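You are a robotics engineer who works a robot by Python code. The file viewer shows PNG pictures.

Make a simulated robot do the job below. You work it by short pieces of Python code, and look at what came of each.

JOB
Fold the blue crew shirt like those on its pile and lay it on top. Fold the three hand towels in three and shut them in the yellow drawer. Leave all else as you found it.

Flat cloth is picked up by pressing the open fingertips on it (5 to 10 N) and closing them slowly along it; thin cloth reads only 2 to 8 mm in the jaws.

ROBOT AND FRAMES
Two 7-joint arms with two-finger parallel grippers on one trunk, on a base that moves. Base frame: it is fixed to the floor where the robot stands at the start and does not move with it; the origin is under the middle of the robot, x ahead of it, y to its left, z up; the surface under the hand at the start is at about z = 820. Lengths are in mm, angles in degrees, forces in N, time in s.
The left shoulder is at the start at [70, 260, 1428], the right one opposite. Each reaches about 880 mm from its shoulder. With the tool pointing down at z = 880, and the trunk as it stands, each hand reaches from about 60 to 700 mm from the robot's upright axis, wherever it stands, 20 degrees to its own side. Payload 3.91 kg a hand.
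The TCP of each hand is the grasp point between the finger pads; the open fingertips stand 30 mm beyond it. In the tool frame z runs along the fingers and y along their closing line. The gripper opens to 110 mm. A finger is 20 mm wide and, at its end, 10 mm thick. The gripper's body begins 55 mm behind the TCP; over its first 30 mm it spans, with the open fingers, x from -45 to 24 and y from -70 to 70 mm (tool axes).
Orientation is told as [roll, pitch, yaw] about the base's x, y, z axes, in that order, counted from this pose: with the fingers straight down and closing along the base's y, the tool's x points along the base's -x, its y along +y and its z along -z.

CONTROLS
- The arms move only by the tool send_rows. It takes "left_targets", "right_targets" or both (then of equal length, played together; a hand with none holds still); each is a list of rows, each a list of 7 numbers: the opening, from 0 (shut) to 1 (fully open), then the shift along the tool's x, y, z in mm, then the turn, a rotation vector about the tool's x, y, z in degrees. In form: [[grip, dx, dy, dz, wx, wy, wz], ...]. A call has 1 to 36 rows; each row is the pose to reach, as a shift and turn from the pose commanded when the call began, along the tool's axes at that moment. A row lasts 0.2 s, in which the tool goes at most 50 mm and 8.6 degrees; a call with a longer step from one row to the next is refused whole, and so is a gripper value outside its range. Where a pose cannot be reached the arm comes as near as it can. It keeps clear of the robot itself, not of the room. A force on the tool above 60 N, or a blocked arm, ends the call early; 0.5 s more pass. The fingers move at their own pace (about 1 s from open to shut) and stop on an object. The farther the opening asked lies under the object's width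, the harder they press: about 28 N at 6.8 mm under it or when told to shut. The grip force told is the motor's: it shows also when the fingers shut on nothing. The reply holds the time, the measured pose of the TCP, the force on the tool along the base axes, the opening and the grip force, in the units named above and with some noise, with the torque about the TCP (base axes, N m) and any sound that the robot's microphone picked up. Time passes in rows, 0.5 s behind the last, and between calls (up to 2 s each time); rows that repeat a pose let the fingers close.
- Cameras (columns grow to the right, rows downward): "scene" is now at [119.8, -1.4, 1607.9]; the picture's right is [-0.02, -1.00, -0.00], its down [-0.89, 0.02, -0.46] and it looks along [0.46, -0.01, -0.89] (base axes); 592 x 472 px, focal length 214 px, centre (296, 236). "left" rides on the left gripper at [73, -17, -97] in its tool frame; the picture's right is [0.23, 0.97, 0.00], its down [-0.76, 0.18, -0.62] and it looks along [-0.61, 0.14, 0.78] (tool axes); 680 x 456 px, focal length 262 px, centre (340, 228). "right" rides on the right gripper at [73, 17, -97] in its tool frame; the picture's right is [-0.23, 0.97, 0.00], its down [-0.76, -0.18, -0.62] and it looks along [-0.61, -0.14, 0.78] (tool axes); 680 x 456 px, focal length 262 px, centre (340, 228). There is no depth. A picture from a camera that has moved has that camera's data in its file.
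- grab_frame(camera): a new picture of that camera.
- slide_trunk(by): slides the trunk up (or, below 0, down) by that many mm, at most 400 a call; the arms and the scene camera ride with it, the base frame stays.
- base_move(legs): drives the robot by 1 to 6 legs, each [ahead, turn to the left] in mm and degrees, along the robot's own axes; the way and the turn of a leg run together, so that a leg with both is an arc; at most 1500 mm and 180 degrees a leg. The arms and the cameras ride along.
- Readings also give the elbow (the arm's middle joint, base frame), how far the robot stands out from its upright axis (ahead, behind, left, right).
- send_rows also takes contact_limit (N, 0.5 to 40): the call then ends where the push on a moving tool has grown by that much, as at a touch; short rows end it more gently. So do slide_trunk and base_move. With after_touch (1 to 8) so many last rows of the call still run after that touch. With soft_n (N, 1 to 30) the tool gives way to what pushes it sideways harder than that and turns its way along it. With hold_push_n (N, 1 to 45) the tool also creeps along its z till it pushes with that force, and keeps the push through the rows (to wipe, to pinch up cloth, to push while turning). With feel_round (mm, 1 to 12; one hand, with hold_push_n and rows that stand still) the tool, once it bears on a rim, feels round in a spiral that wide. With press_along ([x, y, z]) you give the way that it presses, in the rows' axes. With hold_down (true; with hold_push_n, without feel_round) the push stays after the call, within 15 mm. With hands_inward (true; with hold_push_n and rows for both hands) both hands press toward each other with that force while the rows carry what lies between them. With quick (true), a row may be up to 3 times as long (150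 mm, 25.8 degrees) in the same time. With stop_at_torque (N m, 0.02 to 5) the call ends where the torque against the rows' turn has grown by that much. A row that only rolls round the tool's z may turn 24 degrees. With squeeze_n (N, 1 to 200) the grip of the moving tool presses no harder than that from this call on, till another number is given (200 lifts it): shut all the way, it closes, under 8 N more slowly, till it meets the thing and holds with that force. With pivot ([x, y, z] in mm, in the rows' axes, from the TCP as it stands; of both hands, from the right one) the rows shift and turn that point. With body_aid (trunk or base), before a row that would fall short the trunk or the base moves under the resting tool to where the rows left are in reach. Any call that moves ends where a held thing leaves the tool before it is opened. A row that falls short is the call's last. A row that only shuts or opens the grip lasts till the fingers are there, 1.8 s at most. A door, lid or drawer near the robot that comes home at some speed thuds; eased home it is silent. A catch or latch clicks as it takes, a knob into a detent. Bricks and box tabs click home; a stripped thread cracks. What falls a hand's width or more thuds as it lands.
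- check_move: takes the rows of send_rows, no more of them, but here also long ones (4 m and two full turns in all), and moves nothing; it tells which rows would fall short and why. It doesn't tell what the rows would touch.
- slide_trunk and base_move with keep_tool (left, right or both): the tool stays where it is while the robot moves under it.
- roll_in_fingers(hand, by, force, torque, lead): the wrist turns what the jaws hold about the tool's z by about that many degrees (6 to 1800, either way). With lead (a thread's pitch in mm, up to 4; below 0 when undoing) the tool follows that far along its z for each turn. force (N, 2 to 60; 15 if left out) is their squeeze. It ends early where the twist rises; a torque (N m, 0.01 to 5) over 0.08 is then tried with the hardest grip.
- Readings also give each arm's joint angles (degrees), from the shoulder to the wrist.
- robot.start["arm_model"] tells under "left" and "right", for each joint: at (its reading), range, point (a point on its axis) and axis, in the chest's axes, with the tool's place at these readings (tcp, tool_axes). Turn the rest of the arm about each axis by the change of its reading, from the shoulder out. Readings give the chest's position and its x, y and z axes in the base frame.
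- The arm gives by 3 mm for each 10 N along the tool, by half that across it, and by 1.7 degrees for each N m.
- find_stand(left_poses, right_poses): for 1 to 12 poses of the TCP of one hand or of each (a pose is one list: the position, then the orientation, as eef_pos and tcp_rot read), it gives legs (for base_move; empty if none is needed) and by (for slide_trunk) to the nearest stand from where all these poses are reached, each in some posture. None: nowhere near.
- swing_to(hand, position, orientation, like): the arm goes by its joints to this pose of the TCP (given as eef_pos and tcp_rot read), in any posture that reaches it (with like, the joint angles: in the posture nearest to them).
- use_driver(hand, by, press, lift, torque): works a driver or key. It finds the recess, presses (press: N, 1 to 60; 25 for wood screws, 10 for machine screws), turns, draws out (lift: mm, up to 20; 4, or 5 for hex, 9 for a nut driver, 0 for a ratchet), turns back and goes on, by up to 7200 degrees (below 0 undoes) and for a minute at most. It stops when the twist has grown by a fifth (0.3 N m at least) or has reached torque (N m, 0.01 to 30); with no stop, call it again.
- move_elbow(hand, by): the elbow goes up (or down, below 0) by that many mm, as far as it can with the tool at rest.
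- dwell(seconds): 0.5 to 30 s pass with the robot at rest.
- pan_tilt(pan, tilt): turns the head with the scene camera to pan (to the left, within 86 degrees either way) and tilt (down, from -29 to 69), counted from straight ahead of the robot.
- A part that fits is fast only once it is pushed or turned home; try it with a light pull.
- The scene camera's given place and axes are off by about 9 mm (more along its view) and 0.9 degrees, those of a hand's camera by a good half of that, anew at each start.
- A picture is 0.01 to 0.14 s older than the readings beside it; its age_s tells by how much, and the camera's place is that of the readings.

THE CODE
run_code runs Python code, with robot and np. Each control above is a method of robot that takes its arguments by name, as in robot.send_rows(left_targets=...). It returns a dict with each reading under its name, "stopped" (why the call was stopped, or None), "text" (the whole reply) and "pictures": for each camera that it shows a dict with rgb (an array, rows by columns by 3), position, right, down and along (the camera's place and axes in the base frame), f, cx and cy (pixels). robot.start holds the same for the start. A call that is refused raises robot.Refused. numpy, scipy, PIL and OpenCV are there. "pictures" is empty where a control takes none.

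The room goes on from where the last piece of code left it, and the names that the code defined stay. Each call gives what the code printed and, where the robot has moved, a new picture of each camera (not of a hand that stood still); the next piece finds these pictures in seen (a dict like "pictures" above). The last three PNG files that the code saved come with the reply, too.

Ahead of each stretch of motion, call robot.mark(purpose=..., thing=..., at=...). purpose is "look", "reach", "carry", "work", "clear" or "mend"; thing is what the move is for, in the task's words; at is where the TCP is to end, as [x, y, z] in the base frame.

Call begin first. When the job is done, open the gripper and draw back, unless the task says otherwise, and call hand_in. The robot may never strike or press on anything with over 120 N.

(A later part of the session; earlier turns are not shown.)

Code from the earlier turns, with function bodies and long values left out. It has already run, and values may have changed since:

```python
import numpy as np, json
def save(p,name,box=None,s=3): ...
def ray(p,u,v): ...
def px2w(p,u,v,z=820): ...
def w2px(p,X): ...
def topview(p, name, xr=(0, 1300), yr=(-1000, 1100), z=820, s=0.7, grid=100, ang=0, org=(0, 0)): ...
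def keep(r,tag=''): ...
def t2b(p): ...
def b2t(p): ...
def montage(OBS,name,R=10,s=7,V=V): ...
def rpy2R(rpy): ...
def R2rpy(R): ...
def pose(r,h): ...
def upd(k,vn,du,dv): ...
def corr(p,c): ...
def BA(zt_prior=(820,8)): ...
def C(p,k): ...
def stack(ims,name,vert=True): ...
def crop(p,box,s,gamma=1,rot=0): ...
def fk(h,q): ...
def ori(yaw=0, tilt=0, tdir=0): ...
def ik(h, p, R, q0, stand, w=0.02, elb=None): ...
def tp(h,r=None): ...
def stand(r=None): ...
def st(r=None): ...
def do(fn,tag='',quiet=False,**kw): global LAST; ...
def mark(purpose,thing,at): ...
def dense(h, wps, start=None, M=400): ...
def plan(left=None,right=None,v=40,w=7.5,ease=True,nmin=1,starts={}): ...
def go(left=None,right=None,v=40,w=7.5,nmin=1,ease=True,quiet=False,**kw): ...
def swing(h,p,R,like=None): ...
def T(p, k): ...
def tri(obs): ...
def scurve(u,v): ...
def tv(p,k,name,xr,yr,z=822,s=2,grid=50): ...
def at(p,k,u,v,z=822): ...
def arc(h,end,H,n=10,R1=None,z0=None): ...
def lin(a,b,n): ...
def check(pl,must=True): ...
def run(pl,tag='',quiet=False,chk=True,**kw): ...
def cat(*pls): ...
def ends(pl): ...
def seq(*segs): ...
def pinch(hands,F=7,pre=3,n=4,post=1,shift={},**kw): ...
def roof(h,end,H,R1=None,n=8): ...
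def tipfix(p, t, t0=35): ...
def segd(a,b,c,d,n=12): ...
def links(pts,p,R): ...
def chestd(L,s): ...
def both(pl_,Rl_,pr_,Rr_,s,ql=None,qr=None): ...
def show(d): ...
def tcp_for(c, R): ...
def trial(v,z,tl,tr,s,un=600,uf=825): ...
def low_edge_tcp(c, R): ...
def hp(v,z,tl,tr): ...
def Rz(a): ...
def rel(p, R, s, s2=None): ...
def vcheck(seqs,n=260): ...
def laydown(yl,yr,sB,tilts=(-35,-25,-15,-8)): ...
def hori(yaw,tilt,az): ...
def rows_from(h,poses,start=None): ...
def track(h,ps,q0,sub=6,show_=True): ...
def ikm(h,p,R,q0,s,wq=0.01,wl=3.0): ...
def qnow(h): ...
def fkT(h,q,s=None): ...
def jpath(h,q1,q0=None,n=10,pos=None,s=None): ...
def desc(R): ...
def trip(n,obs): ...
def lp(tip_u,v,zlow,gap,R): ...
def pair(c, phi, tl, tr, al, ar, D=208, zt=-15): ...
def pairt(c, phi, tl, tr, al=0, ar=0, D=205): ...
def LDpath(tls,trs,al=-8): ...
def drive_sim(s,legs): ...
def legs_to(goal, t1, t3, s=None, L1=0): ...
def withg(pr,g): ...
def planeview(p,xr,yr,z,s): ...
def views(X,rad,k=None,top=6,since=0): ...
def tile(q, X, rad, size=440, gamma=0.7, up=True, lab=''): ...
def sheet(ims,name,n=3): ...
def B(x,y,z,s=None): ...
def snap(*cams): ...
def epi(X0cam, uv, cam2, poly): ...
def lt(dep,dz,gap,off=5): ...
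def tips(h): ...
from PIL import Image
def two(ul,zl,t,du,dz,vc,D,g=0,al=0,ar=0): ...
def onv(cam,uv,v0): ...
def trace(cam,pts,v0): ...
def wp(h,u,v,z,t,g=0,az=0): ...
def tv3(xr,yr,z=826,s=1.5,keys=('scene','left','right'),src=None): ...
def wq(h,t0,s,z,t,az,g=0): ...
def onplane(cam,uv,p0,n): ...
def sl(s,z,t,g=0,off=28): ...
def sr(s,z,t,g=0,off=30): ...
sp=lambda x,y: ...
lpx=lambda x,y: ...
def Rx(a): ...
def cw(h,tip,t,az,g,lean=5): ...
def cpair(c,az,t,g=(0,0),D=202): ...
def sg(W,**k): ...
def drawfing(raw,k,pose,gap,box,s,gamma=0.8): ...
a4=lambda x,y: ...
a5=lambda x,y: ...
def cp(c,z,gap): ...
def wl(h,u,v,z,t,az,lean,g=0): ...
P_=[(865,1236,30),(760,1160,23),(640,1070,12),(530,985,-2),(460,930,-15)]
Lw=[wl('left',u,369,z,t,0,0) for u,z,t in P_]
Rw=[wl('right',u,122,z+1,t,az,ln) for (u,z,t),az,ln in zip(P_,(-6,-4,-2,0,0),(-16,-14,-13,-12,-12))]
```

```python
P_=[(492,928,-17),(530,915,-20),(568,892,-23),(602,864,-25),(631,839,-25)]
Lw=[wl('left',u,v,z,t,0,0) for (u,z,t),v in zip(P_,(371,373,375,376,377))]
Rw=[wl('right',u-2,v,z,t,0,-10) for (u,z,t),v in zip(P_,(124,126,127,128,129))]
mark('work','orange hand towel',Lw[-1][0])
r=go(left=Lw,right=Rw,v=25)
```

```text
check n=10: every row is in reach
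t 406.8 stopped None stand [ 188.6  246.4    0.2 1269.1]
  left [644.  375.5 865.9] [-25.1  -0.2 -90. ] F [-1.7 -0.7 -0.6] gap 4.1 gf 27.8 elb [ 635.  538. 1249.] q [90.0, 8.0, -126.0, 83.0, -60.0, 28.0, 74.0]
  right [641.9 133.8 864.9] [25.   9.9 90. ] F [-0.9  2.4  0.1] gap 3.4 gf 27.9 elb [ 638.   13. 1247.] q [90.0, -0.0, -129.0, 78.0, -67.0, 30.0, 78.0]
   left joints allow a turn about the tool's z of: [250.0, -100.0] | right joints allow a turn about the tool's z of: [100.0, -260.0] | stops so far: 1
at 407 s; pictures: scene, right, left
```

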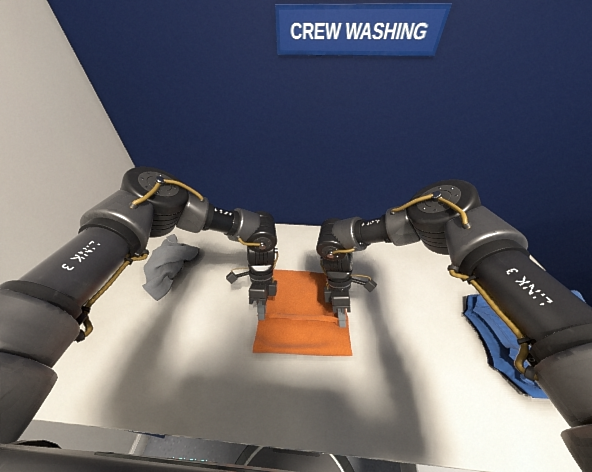

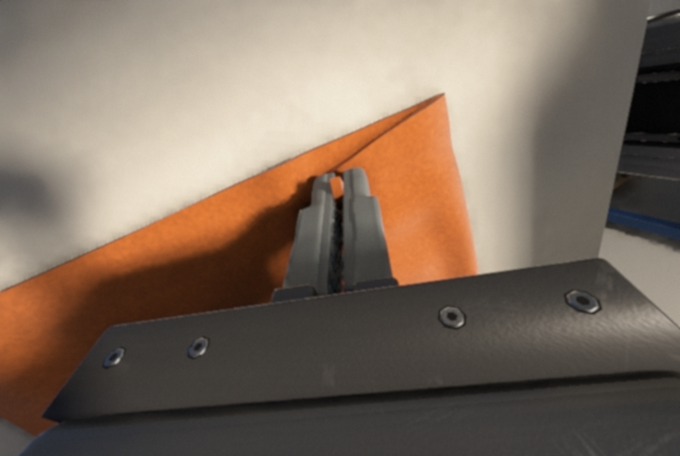

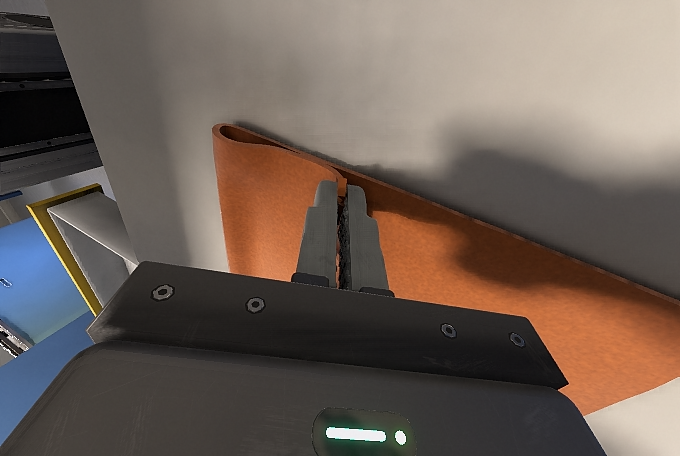

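```python
tv3((460,880),(60,450),z=828,s=1.6)
stack([crop(seen['right'],(260,50,560,250),3.2,0.8),crop(seen['left'],(130,50,430,250),3.2,0.8)],'d.png',False)
```

```text
at 407 s; pictures: t.png, d.png
```

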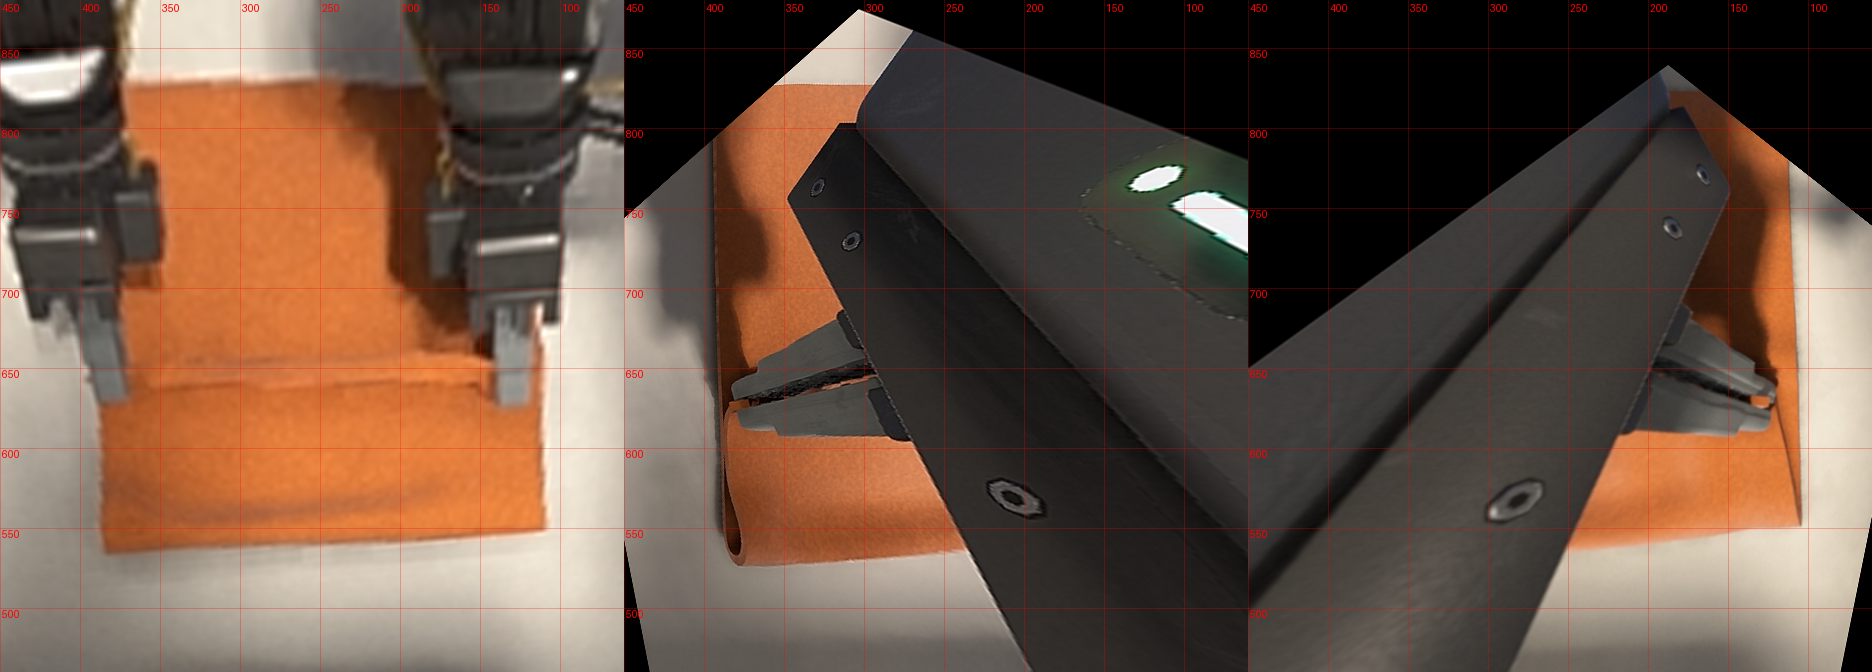

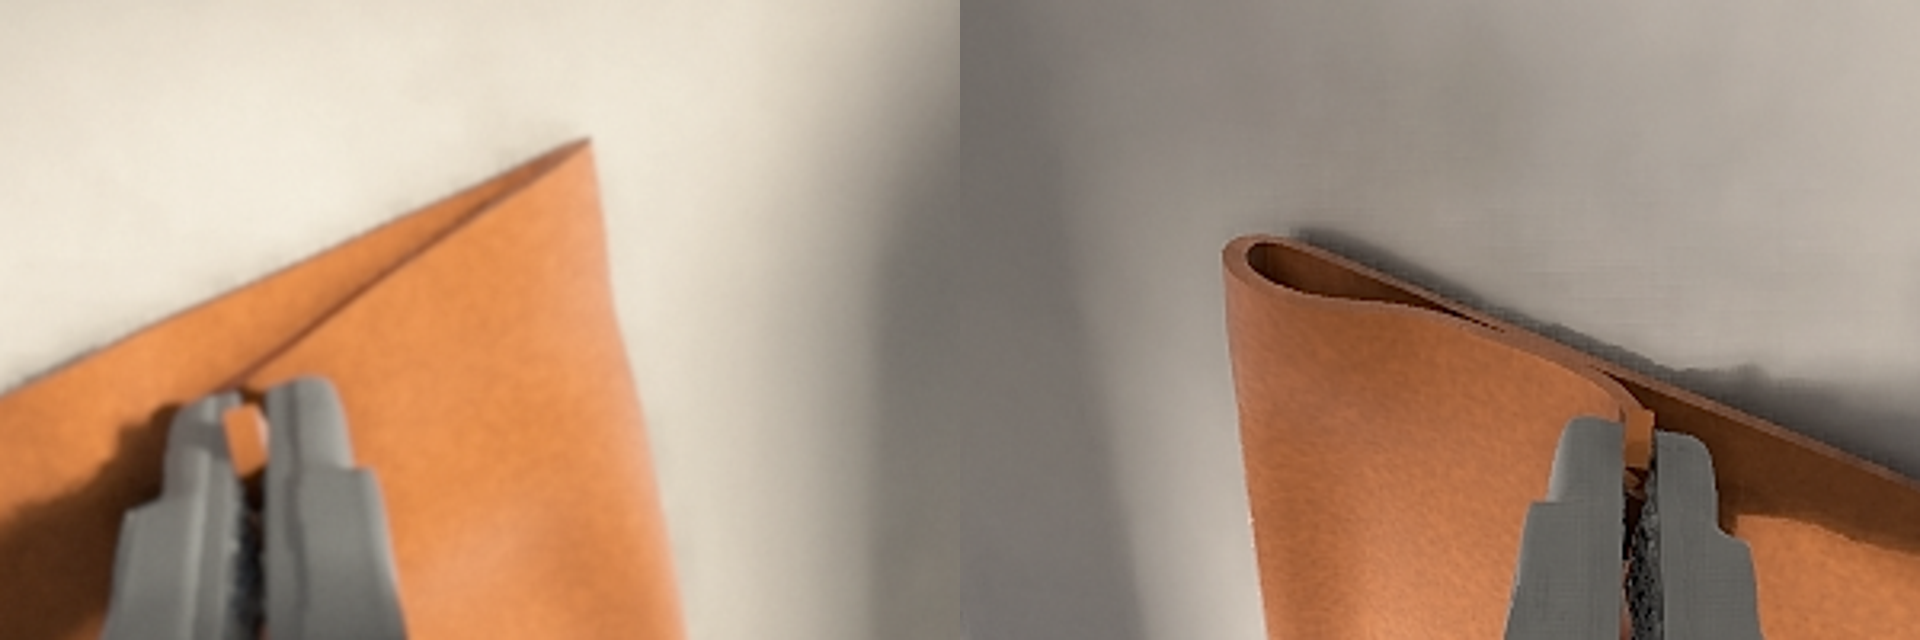

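```python
fr=[robot.grab_frame(camera='scene')['pictures']['scene'] for _ in range(4)]
av=dict(fr[0]); av['rgb']=np.mean([f['rgb'].astype(float) for f in fr],0).astype(np.uint8)
a_=av['rgb'][295:365,245:365].astype(float); g=a_.sum(2); lo,hi=330,470
im=Image.fromarray(np.clip((g-lo)/(hi-lo)*255,0,255).astype(np.uint8)).resize((1560,910),Image.BICUBIC); im.save('d.png')
crop(seen['right'],(300,80,490,280),5,1.3).save('e.png')
```

```text
at 407 s; pictures: d.png, e.png
```

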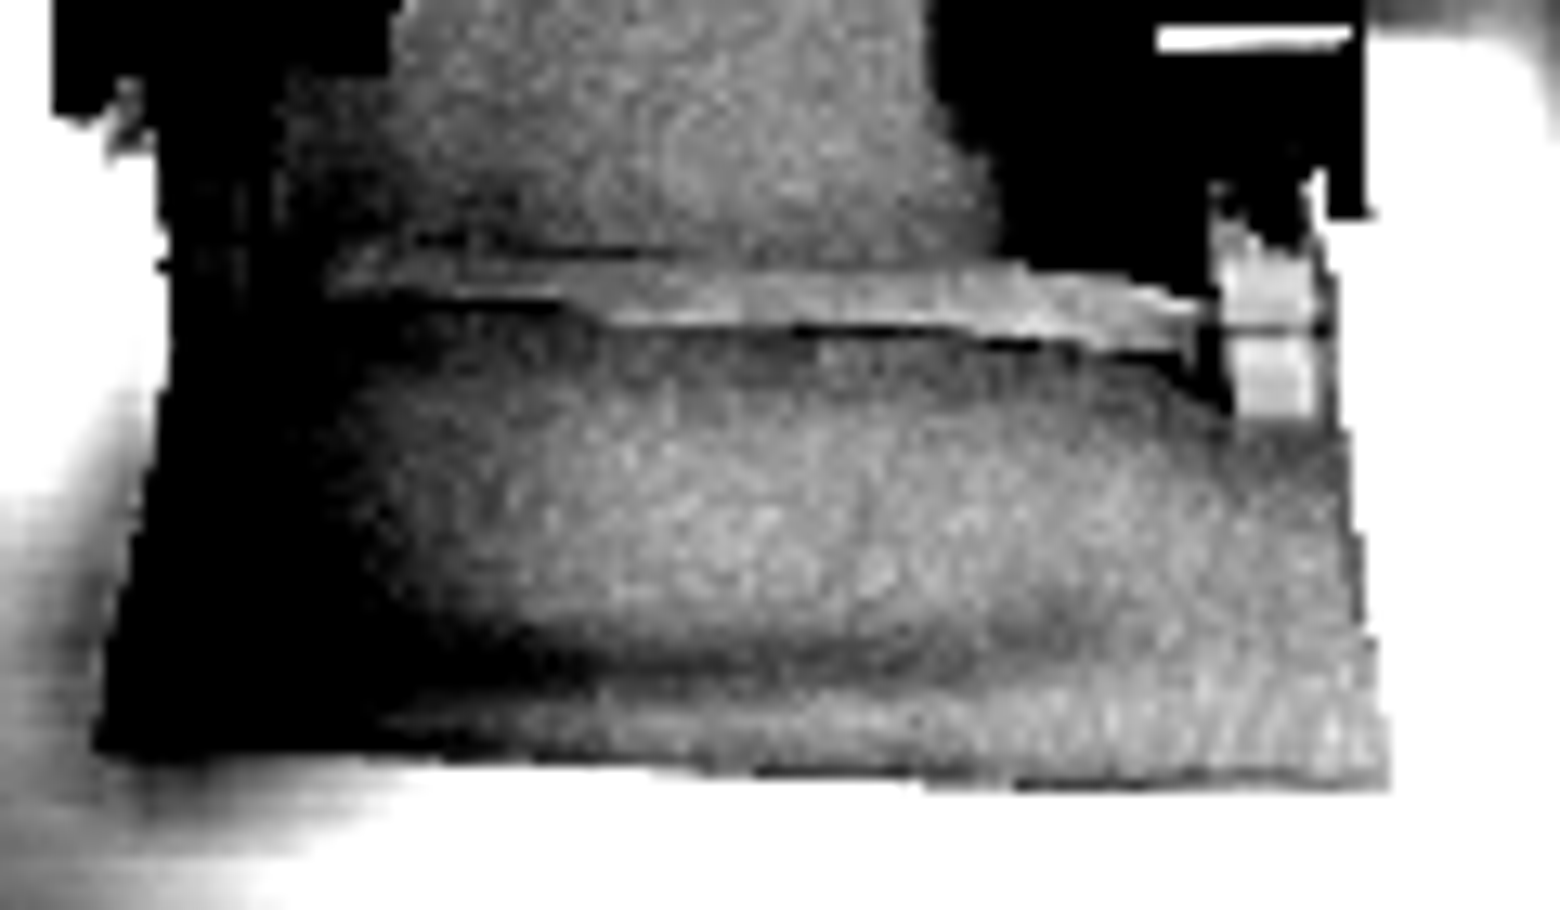

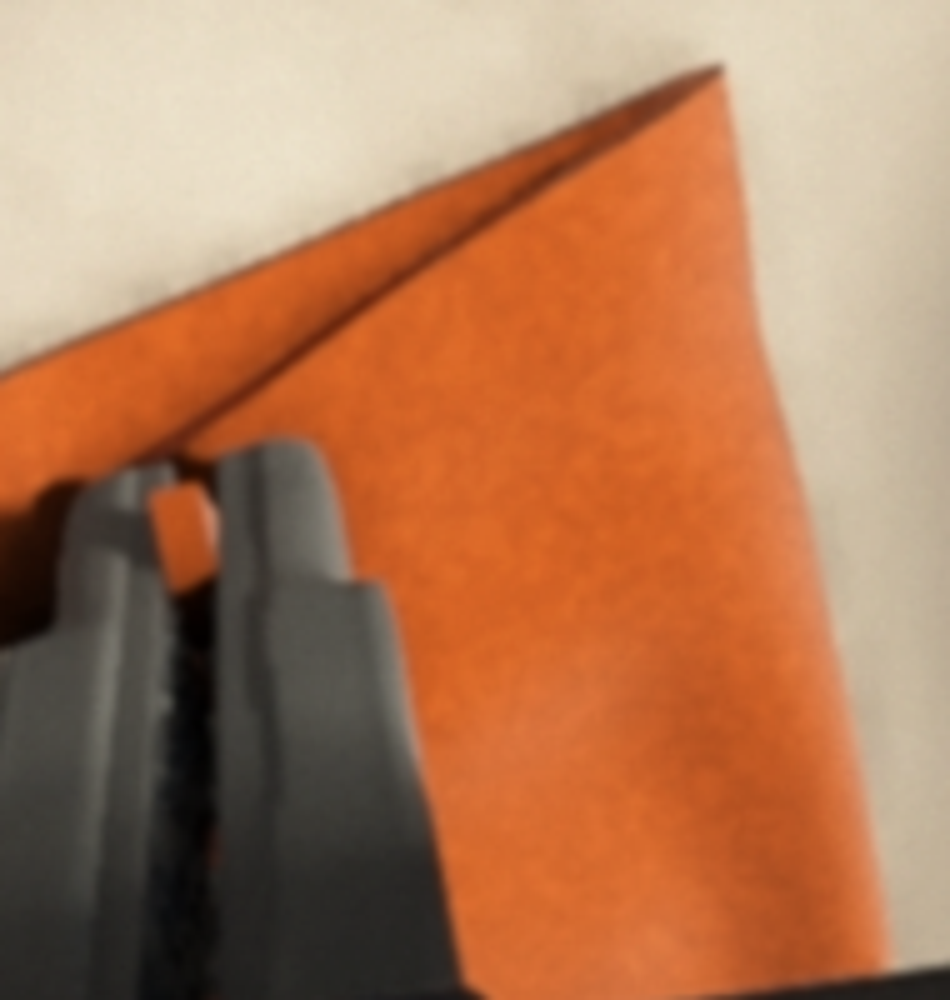

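```python
mark('work','orange hand towel',[612,134,865])
p1=dict(left=[wl('left',629,377,839,-25,0,0)],right=[wl('right',599,128,839,-25,0,-10)],v=12,ease=False)
p2=dict(left=[wl('left',638,377,845,-22,0,0,0.3)],right=[wl('right',610,128,845,-22,0,-8,0.3)],ease=False,nmin=3)
p3=dict(left=[wl('left',700,377,852,-14,0,0,0.35),wl('left',765,377,852,-3,0,0,0.35),wl('left',806,377,834,1,0,0,0.35)],right=[wl('right',690,128,852,-14,0,-4,0.35),wl('right',762,127,852,-3,0,0,0.35),wl('right',803,127,834,1,0,0,0.35)],v=25)
r=run(seq(p1,p2,p3))
```

```text
check n=15: every row is in reach
t 410.5 stopped None stand [ 188.5  246.6    0.2 1268.2]
  left [804.8 377.3 864.4] [  0.7   0.1 -90. ] F [-0.2 -0.3 -0.1] gap 39.0 gf 0.0 elb [ 636.  510. 1241.] q [88.0, 4.0, -125.0, 61.0, -58.0, 14.0, 61.0]
  right [802.1 126.3 863.3] [-0.9  0.2 89.8] F [-0.3 -0.2 -0.1] gap 37.4 gf 0.0 elb [ 638.  -10. 1245.] q [89.0, 3.0, -127.0, 62.0, -56.0, 15.0, 64.0]
   left joints allow a turn about the tool's z of: [250.0, -130.0] | right joints allow a turn about the tool's z of: [130.0, -250.0] | stops so far: 1
at 410 s; pictures: scene, right, left
```

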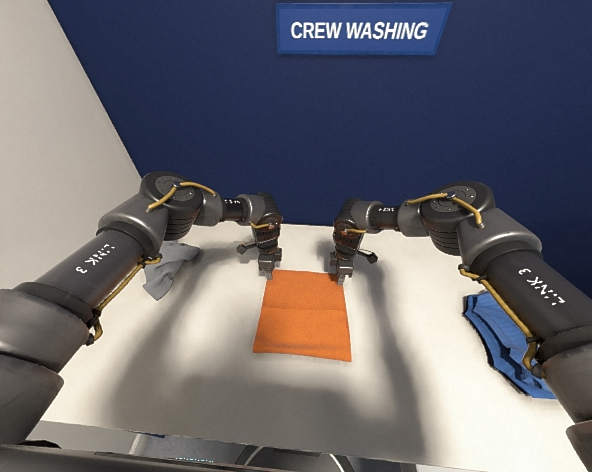

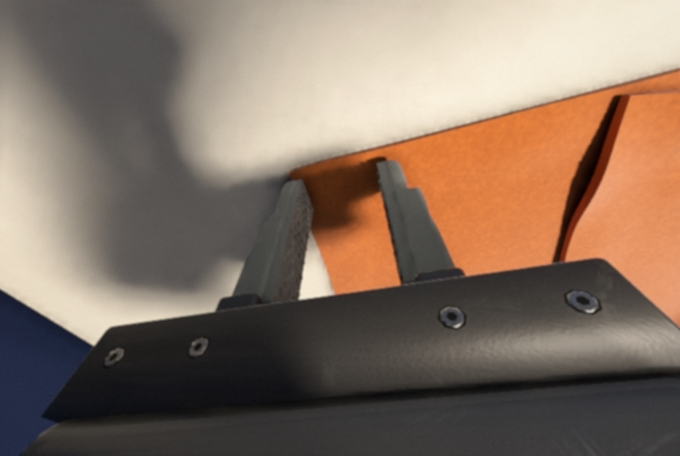

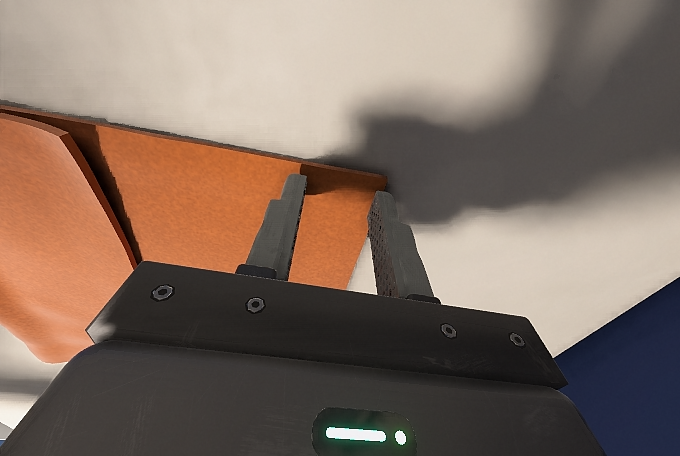

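```python
tv3((480,880),(60,450),z=825,s=1.6)
```

```text
at 410 s; pictures: t.png
```

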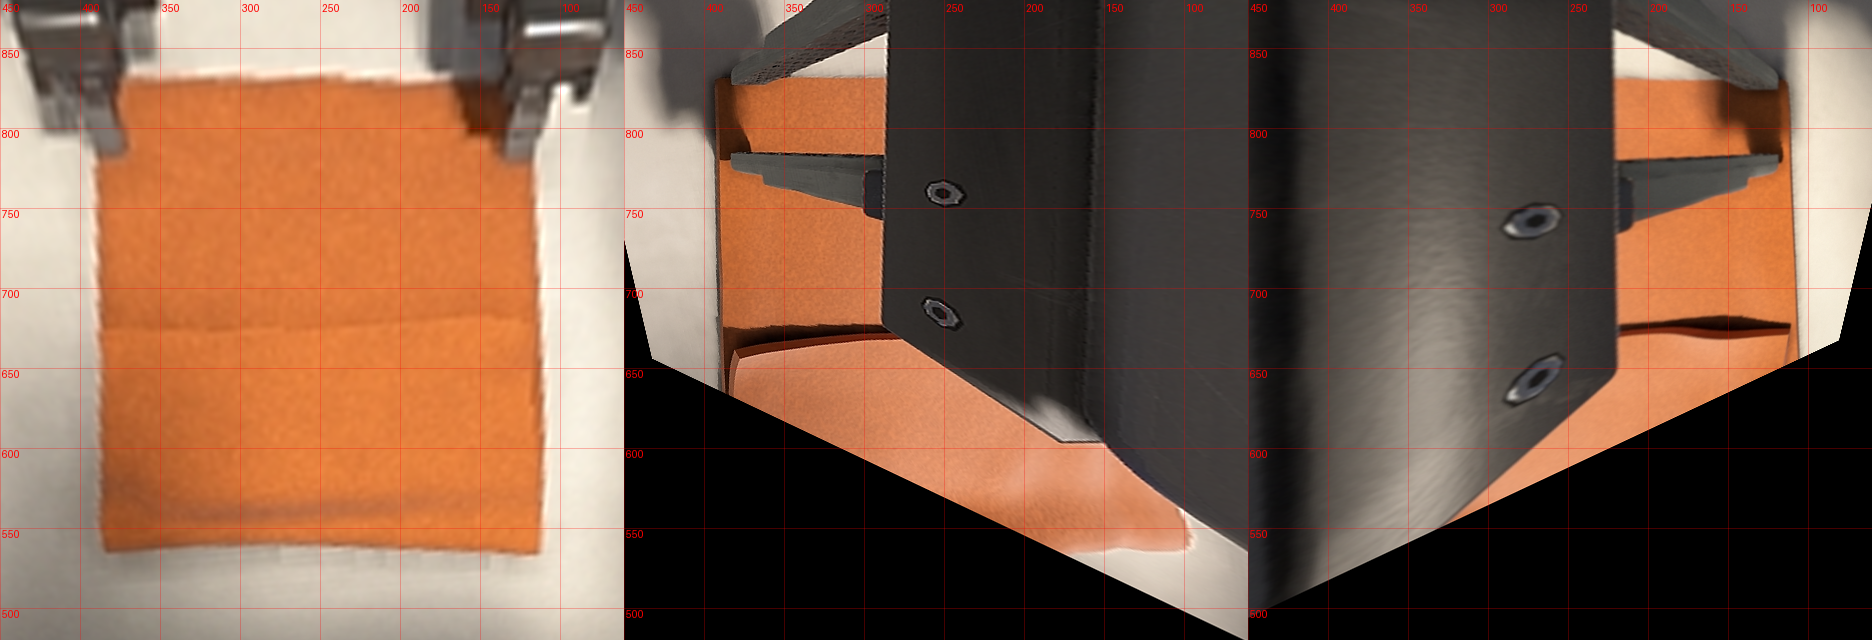

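```python
mark('reach','orange hand towel',[790,377,854])
go(left=[wl('left',806,377,828,1,0,0,0.35)],right=[wl('right',805,126,828,1,0,0,0.35)],v=15,ease=False)
r=pinch(['left','right'],F=8,pre=4,n=6,post=2,shift={'left':(-17,0,0),'right':(-17,0,0)})
```

```text
check n=1: every row is in reach
t 411.1 stopped None stand [ 189.2  246.6    0.2 1268.2]
  left [805.7 377.2 857.1] [  1.2   0.2 -90. ] F [ 0.2  0.3 -0.4] gap 39.0 gf 0.0 elb [ 636.  510. 1236.] q [88.0, 4.0, -125.0, 60.0, -57.0, 13.0, 61.0]
  right [804.9 126.7 857.7] [-0.8 -0.4 90.3] F [ 0.1  0.  -0.2] gap 37.4 gf 0.0 elb [ 638.   -8. 1240.] q [88.0, 3.0, -127.0, 61.0, -55.0, 15.0, 63.0]
   left joints allow a turn about the tool's z of: [250.0, -130.0] | right joints allow a turn about the tool's z of: [130.0, -250.0] | stops so far: 1
t 414.0 stopped None stand [ 186.9  246.7    0.2 1268.2]
  left [788.9 375.7 854.4] [  1.4  -0.1 -90.4] F [-0.4 -1.1  9.4] gap 8.9 gf 22.2 elb [ 636.  522. 1236.] q [88.0, 6.0, -124.0, 66.0, -57.0, 10.0, 63.0]
  right [788.1 127.4 853.9] [-1.1 -0.6 90.3] F [2.1 1.2 7. ] gap 11.3 gf 19.6 elb [ 638.  -21. 1239.] q [88.0, 5.0, -126.0, 66.0, -55.0, 12.0, 65.0]
   left joints allow a turn about the tool's z of: [250.0, -130.0] | right joints allow a turn about the tool's z of: [130.0, -250.0] | stops so far: 1
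at 414 s; pictures: scene, right, left
```

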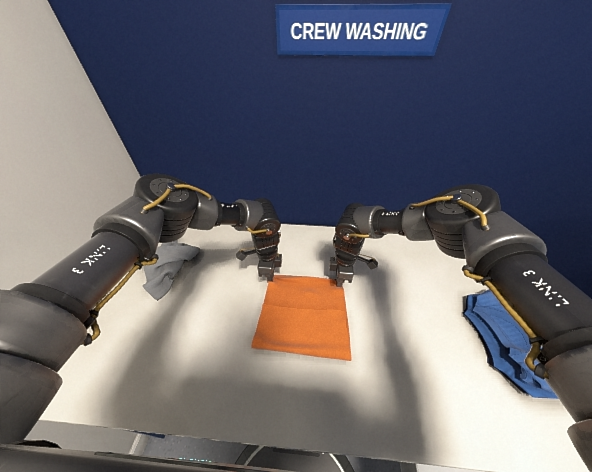

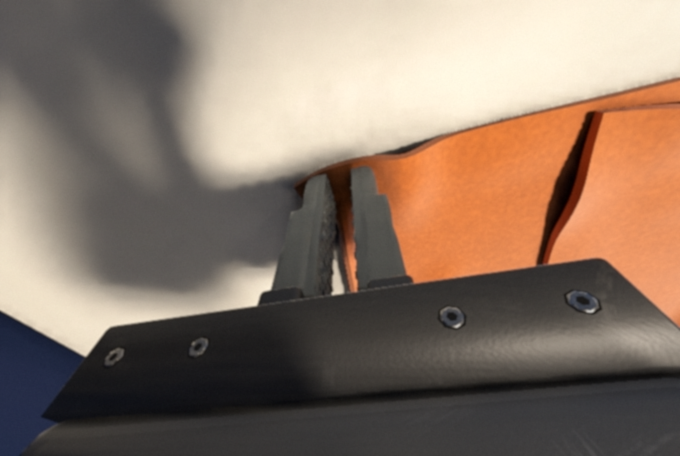

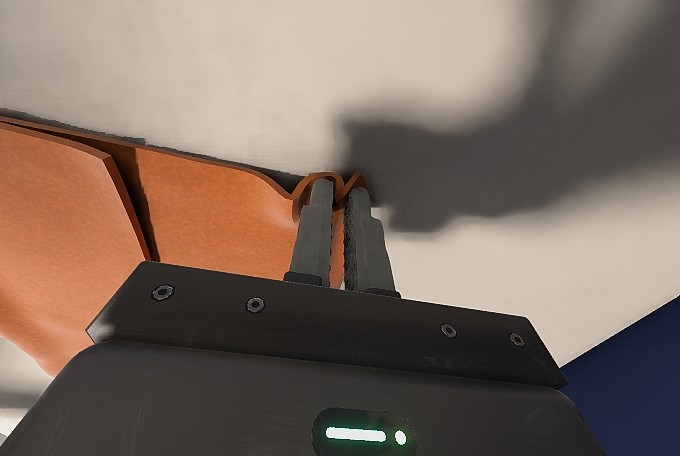

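```python
tv3((480,880),(60,450),z=825,s=1.6)
stack([crop(seen['right'],(280,130,440,300),5.5,0.7),crop(seen['left'],(240,140,400,310),5.5,0.7)],'d.png',False)
```

```text
at 414 s; pictures: t.png, d.png
```

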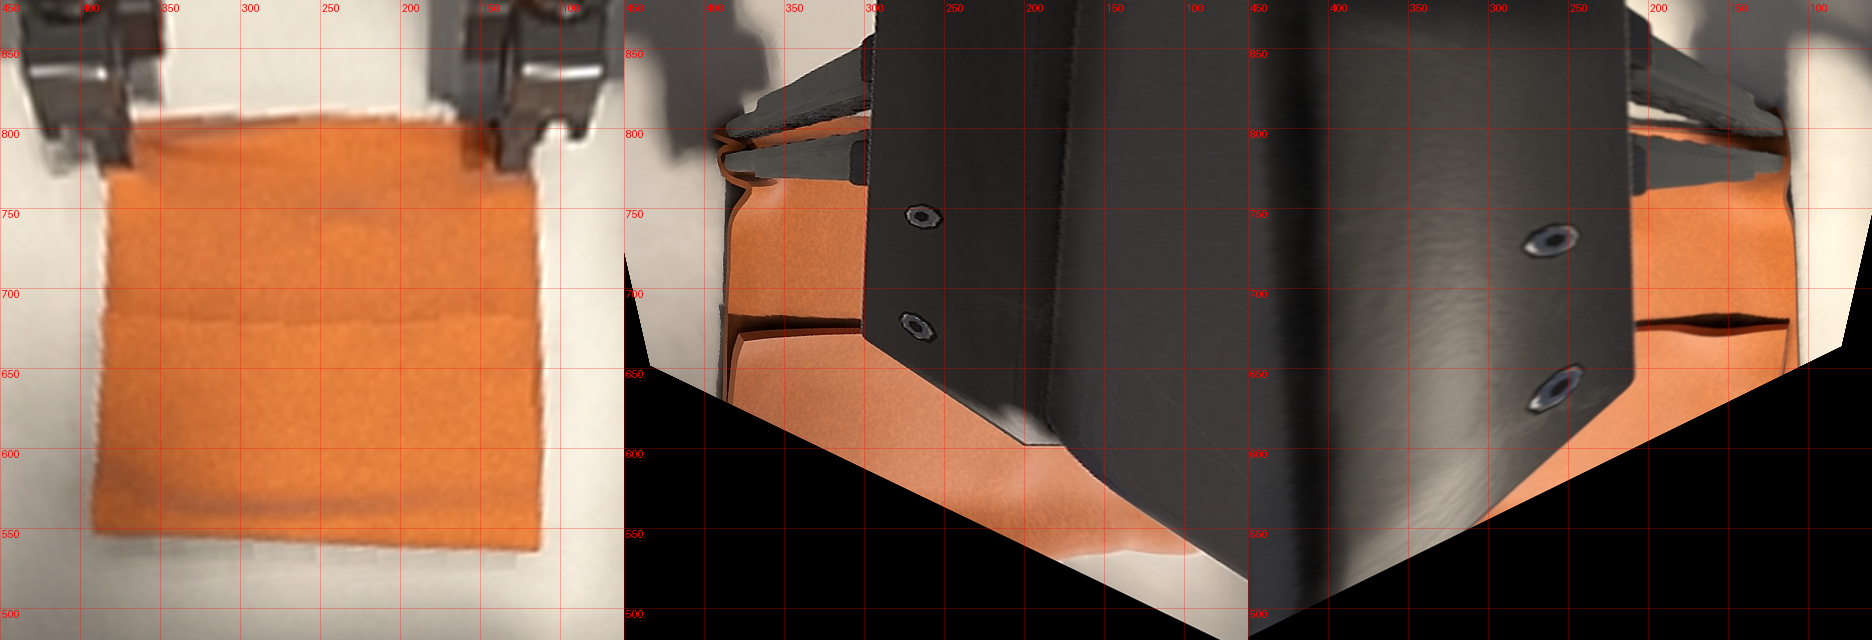

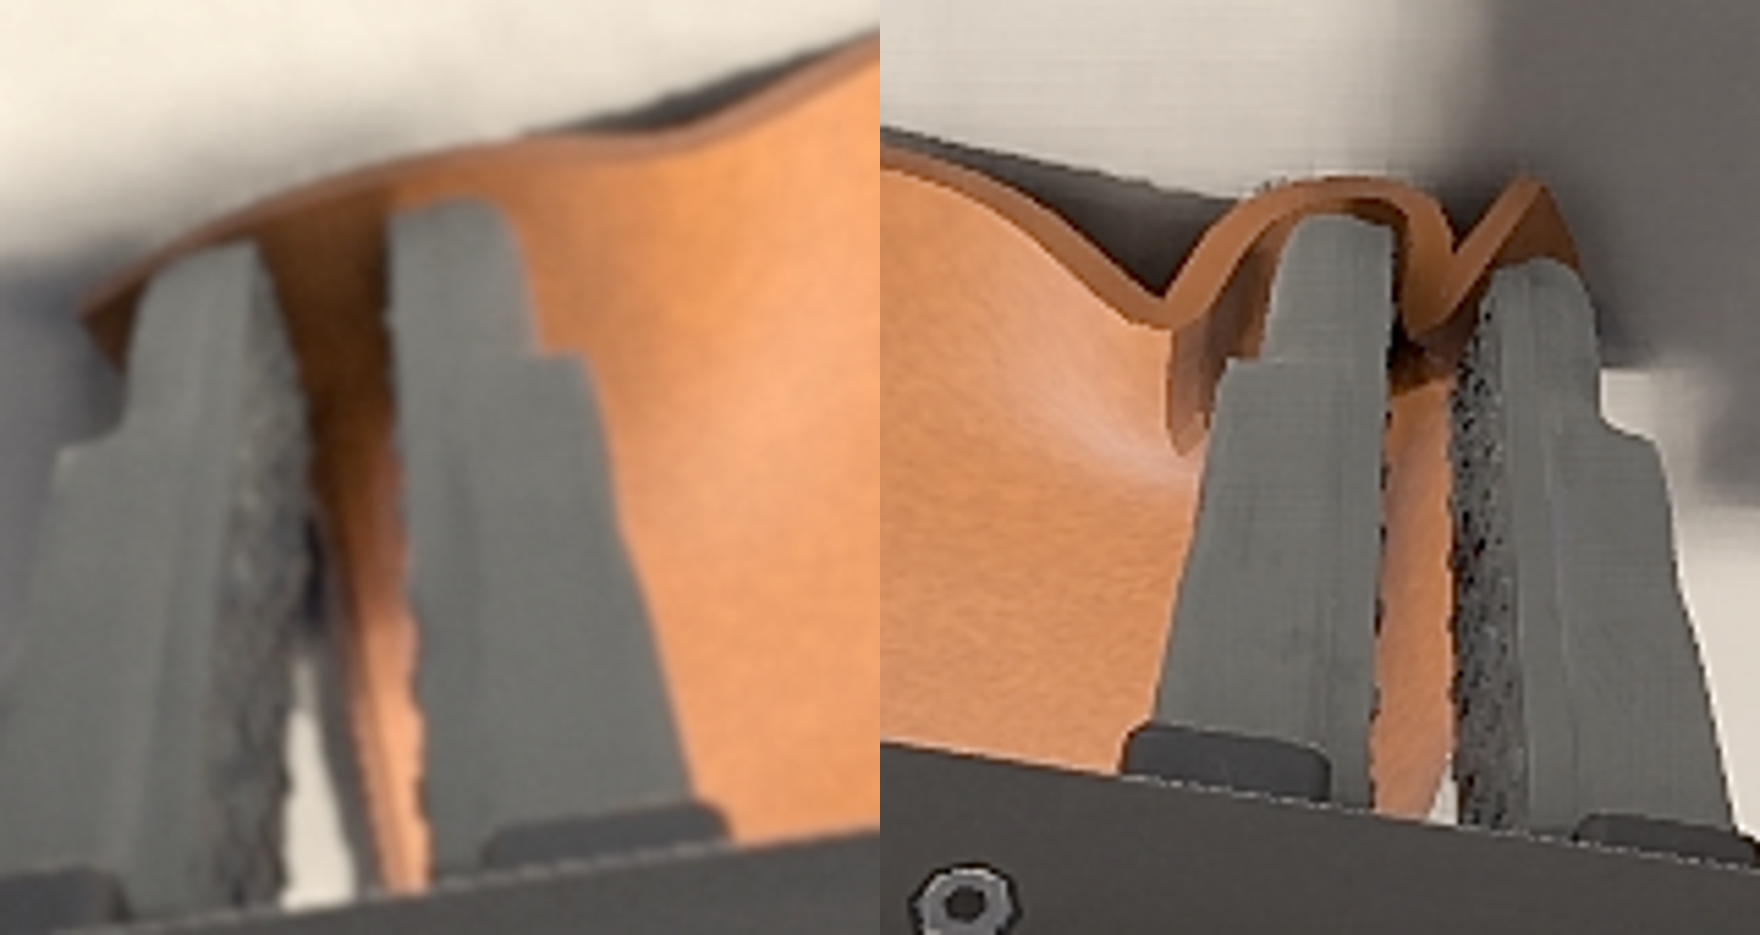

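```python
mark('work','orange hand towel',[778,376,876])
r=go(left=[wl('left',788,376,832,1,0,0),wl('left',780,376,846,2,0,0)],right=[wl('right',788,127,832,1,0,0),wl('right',780,127,846,2,0,0)],v=6,ease=False)
```

```text
check n=5: every row is in reach
t 415.4 stopped None stand [ 188.9  246.6    0.2 1268.2]
  left [779.  376.4 871.4] [  1.9   0.1 -90.1] F [-0.1 -1.4 -0.1] gap 3.6 gf 28.1 elb [ 636.  536. 1250.] q [90.0, 8.0, -122.0, 72.0, -59.0, 7.0, 66.0]
  right [778.6 126.  872.1] [-1.9  0.1 90. ] F [ 0.1  1.5 -0.2] gap 3.7 gf 27.9 elb [ 638.  -32. 1255.] q [91.0, 7.0, -124.0, 72.0, -57.0, 8.0, 69.0]
   left joints allow a turn about the tool's z of: [250.0, -120.0] | right joints allow a turn about the tool's z of: [120.0, -250.0] | stops so far: 1
at 415 s; pictures: scene, right, left
```

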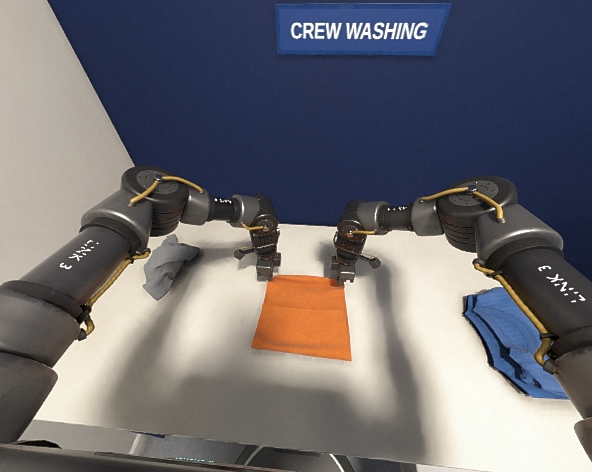

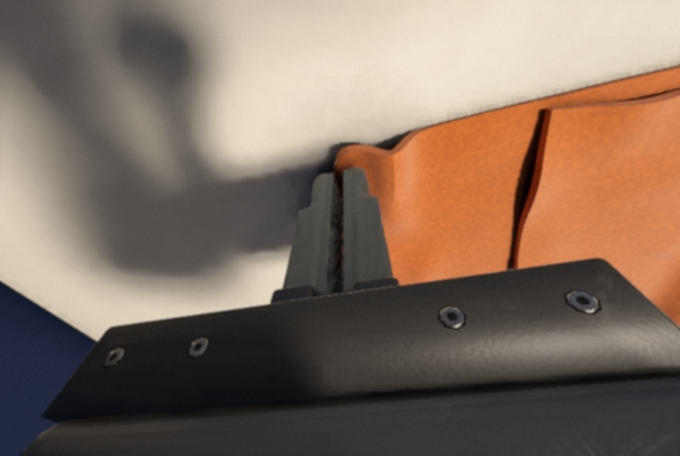

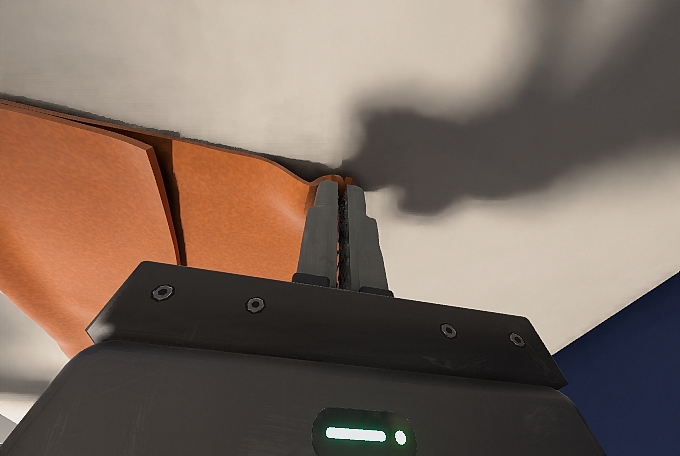

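```python
P_=[(755,878,5),(712,915,9),(668,918,13),(620,885,18),(578,849,22)]
Lw=[wl('left',u,v,z,t,0,0) for (u,z,t),v in zip(P_,(376,375,375,375,375))]
Rw=[wl('right',u-du,v,z,t,0,0) for (u,z,t),v,du in zip(P_,(126,126,125,125,125),(1,3,5,7,9))]
mark('work','orange hand towel',Lw[-1][0])
r=go(left=Lw,right=Rw,v=26)
```

```text
check n=12: every row is in reach
t 418.3 stopped None stand [ 189.   247.     0.2 1268.1]
  left [566.4 374.8 877.4] [ 22.    0.1 -89.7] F [ 1.1 -2.  -0.3] gap 3.3 gf 27.4 elb [ 636.  486. 1252.] q [91.0, 0.0, -131.0, 131.0, -72.0, -43.0, 132.0]
  right [558.  126.6 877.4] [-21.5  -0.1  89.9] F [ 0.4  0.6 -0.4] gap 3.6 gf 28.0 elb [ 637.   19. 1246.] q [90.0, -1.0, -130.0, 132.0, -75.0, -42.0, 136.0]
   left joints allow a turn about the tool's z of: [300.0, -40.0] | right joints allow a turn about the tool's z of: [30.0, -300.0] | stops so far: 1
at 418 s; pictures: scene, right, left
```

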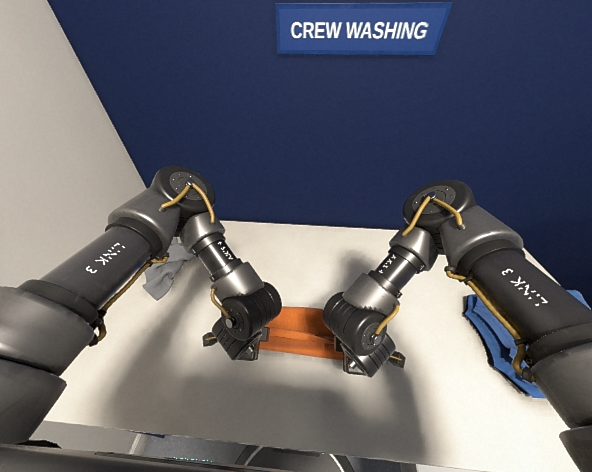

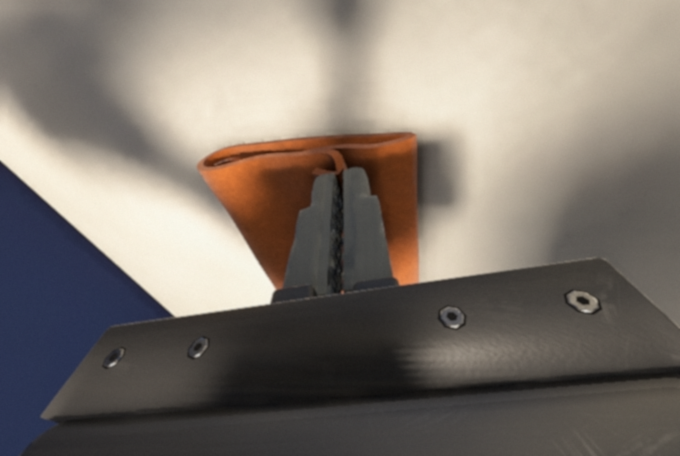

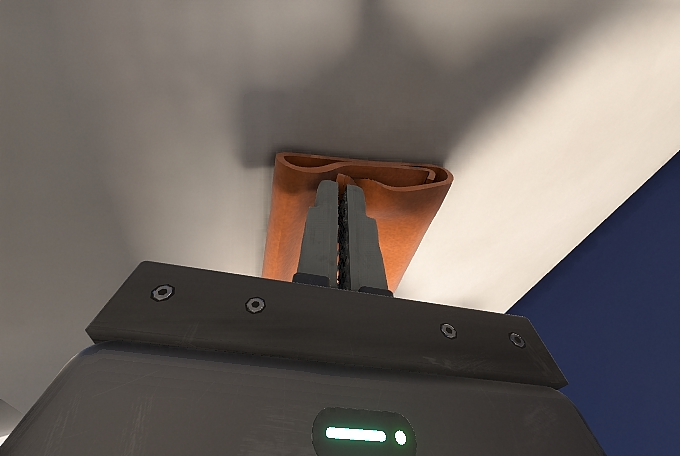

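```python
tv3((480,760),(60,450),z=831,s=1.6)
stack([crop(seen['right'],(200,110,470,260),3.5,0.7),crop(seen['left'],(220,110,490,260),3.5,0.7)],'d.png',False)
```

```text
at 418 s; pictures: t.png, d.png
```

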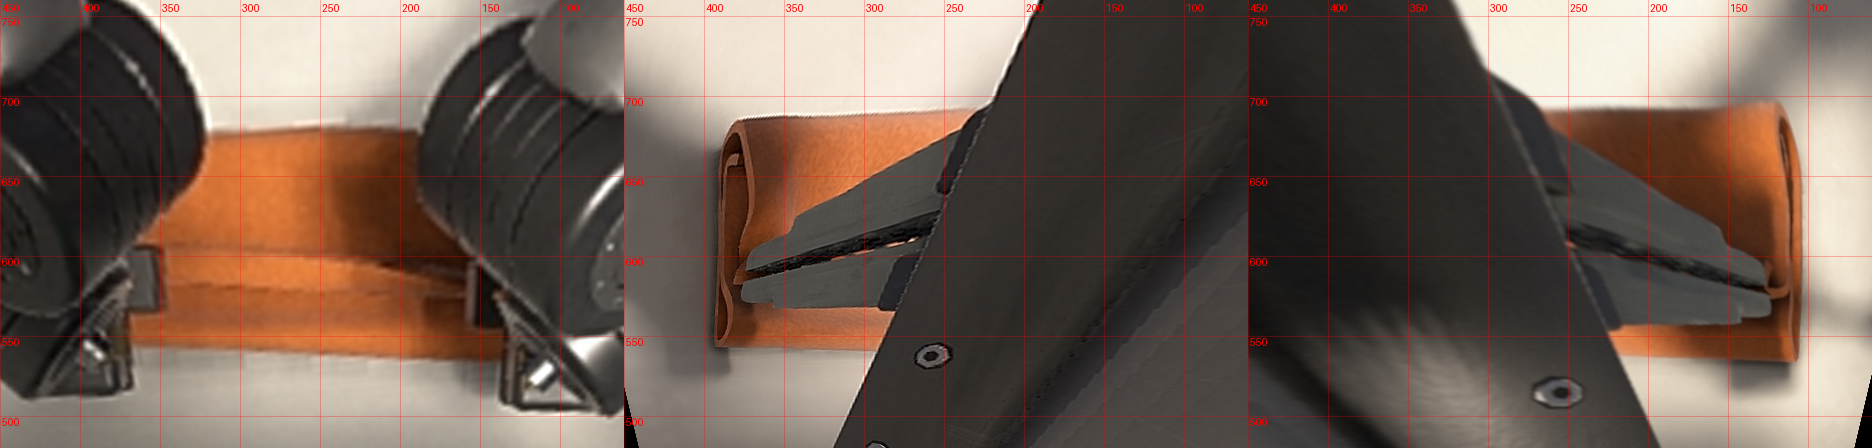

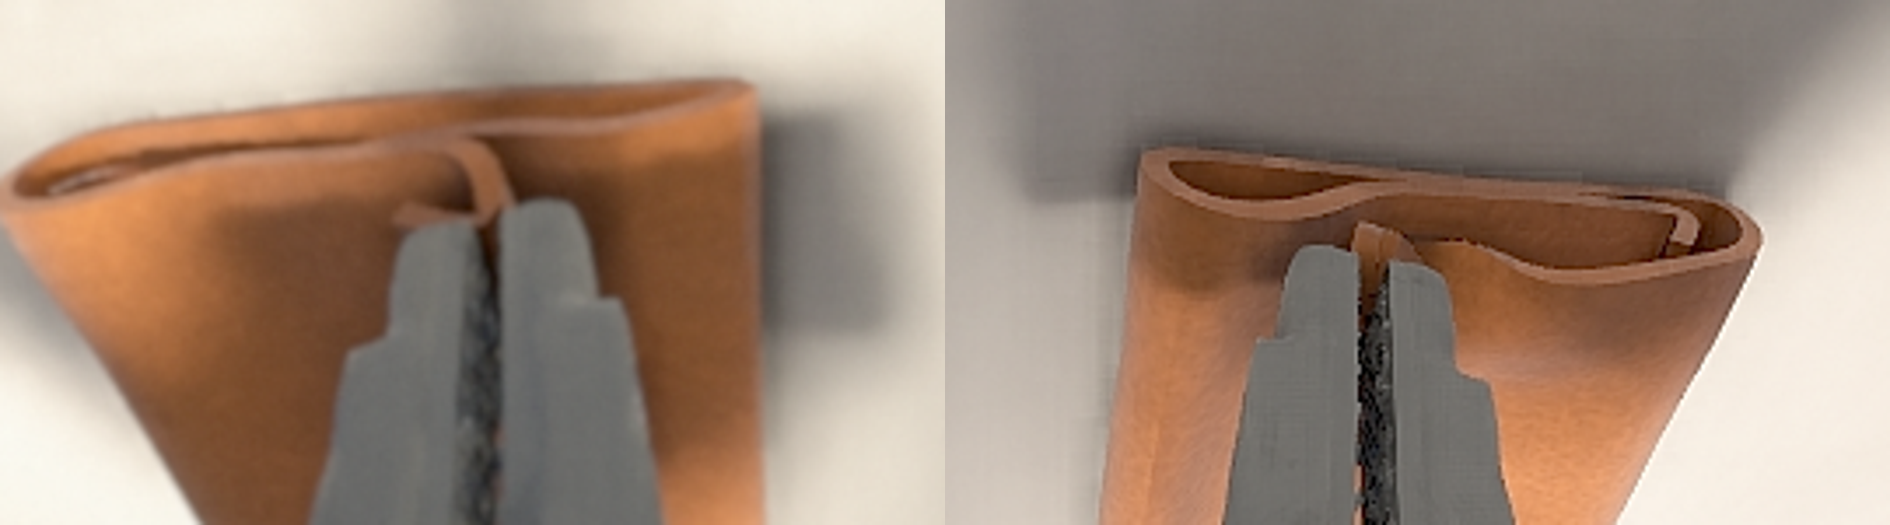

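```python
p0=dict(left=[wl('left',585,375,849,20,0,0)],right=[wl('right',566,125,849,20,0,0)],ease=False)
p1=dict(left=[wl('left',572,375,854,10,0,0,0.3)],right=[wl('right',554,125,854,10,0,0,0.3)],ease=False,nmin=3)
p2=dict(left=[wl('left',532,372,856,2,0,1,0.33),wl('left',535,362,872,2,0,3,0.5),cw('left',[566,350,872],5,-1.5,0.6)],right=[wl('right',520,128,856,2,0,-1,0.33),wl('right',525,138,872,2,0,-3,0.5),cw('right',[560,148,872],5,-1.5,0.6)],v=16)
mark('clear','orange hand towel',p2['left'][-1][0])
r=run(seq(p0,p1,p2))
```

```text
check n=12: every row is in reach
t 421.2 stopped None stand [ 188.7  247.     0.2 1269.3]
  left [563.9 347.5 901.2] [  4.8   5.2 -91.7] F [-0.   0.1 -0.3] gap 65.1 gf 0.1 elb [ 637.  499. 1287.] q [95.0, 2.0, -122.0, 122.0, -66.0, -14.0, 114.0]
  right [557.3 149.9 901. ] [-5.2  5.4 88.7] F [-0.1 -0.  -0.3] gap 64.6 gf 0.0 elb [ 639.    1. 1280.] q [94.0, 2.0, -121.0, 123.0, -69.0, -15.0, 120.0]
   left joints allow a turn about the tool's z of: [290.0, -60.0] | right joints allow a turn about the tool's z of: [50.0, -290.0] | stops so far: 1
at 421 s; pictures: scene, right, left
```

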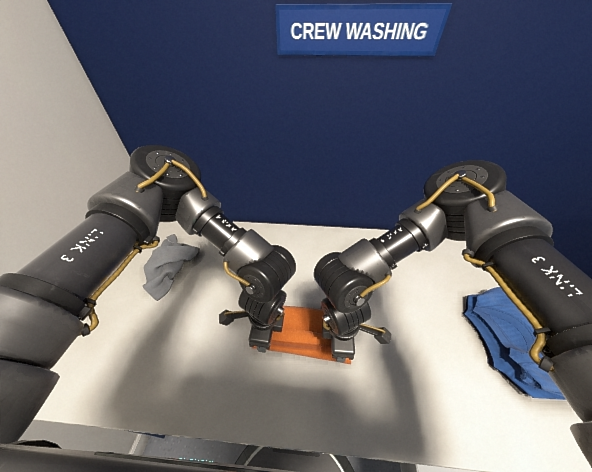

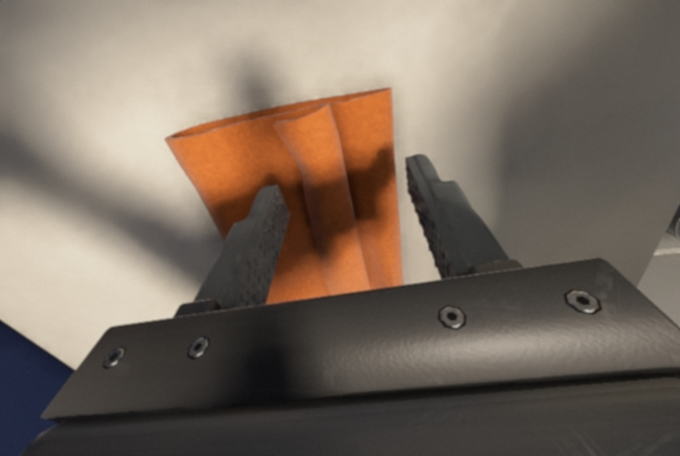

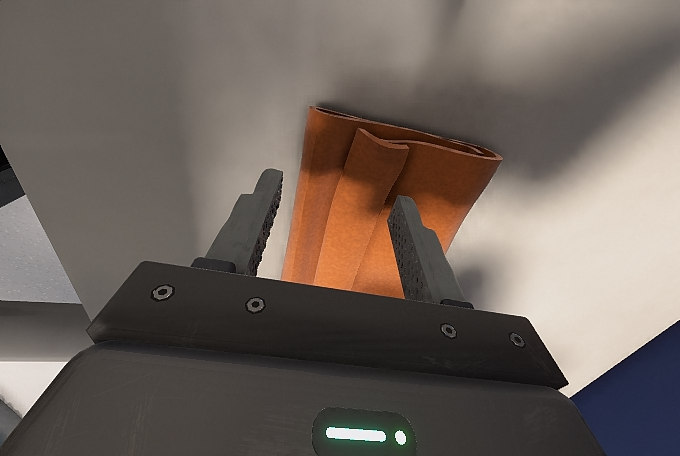

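```python
tv3((480,760),(60,450),z=830,s=1.6)
stack([crop(seen['right'],(140,60,460,300),3,0.7),crop(seen['left'],(220,70,540,310),3,0.7)],'d.png',False)
```

```text
at 421 s; pictures: t.png, d.png
```

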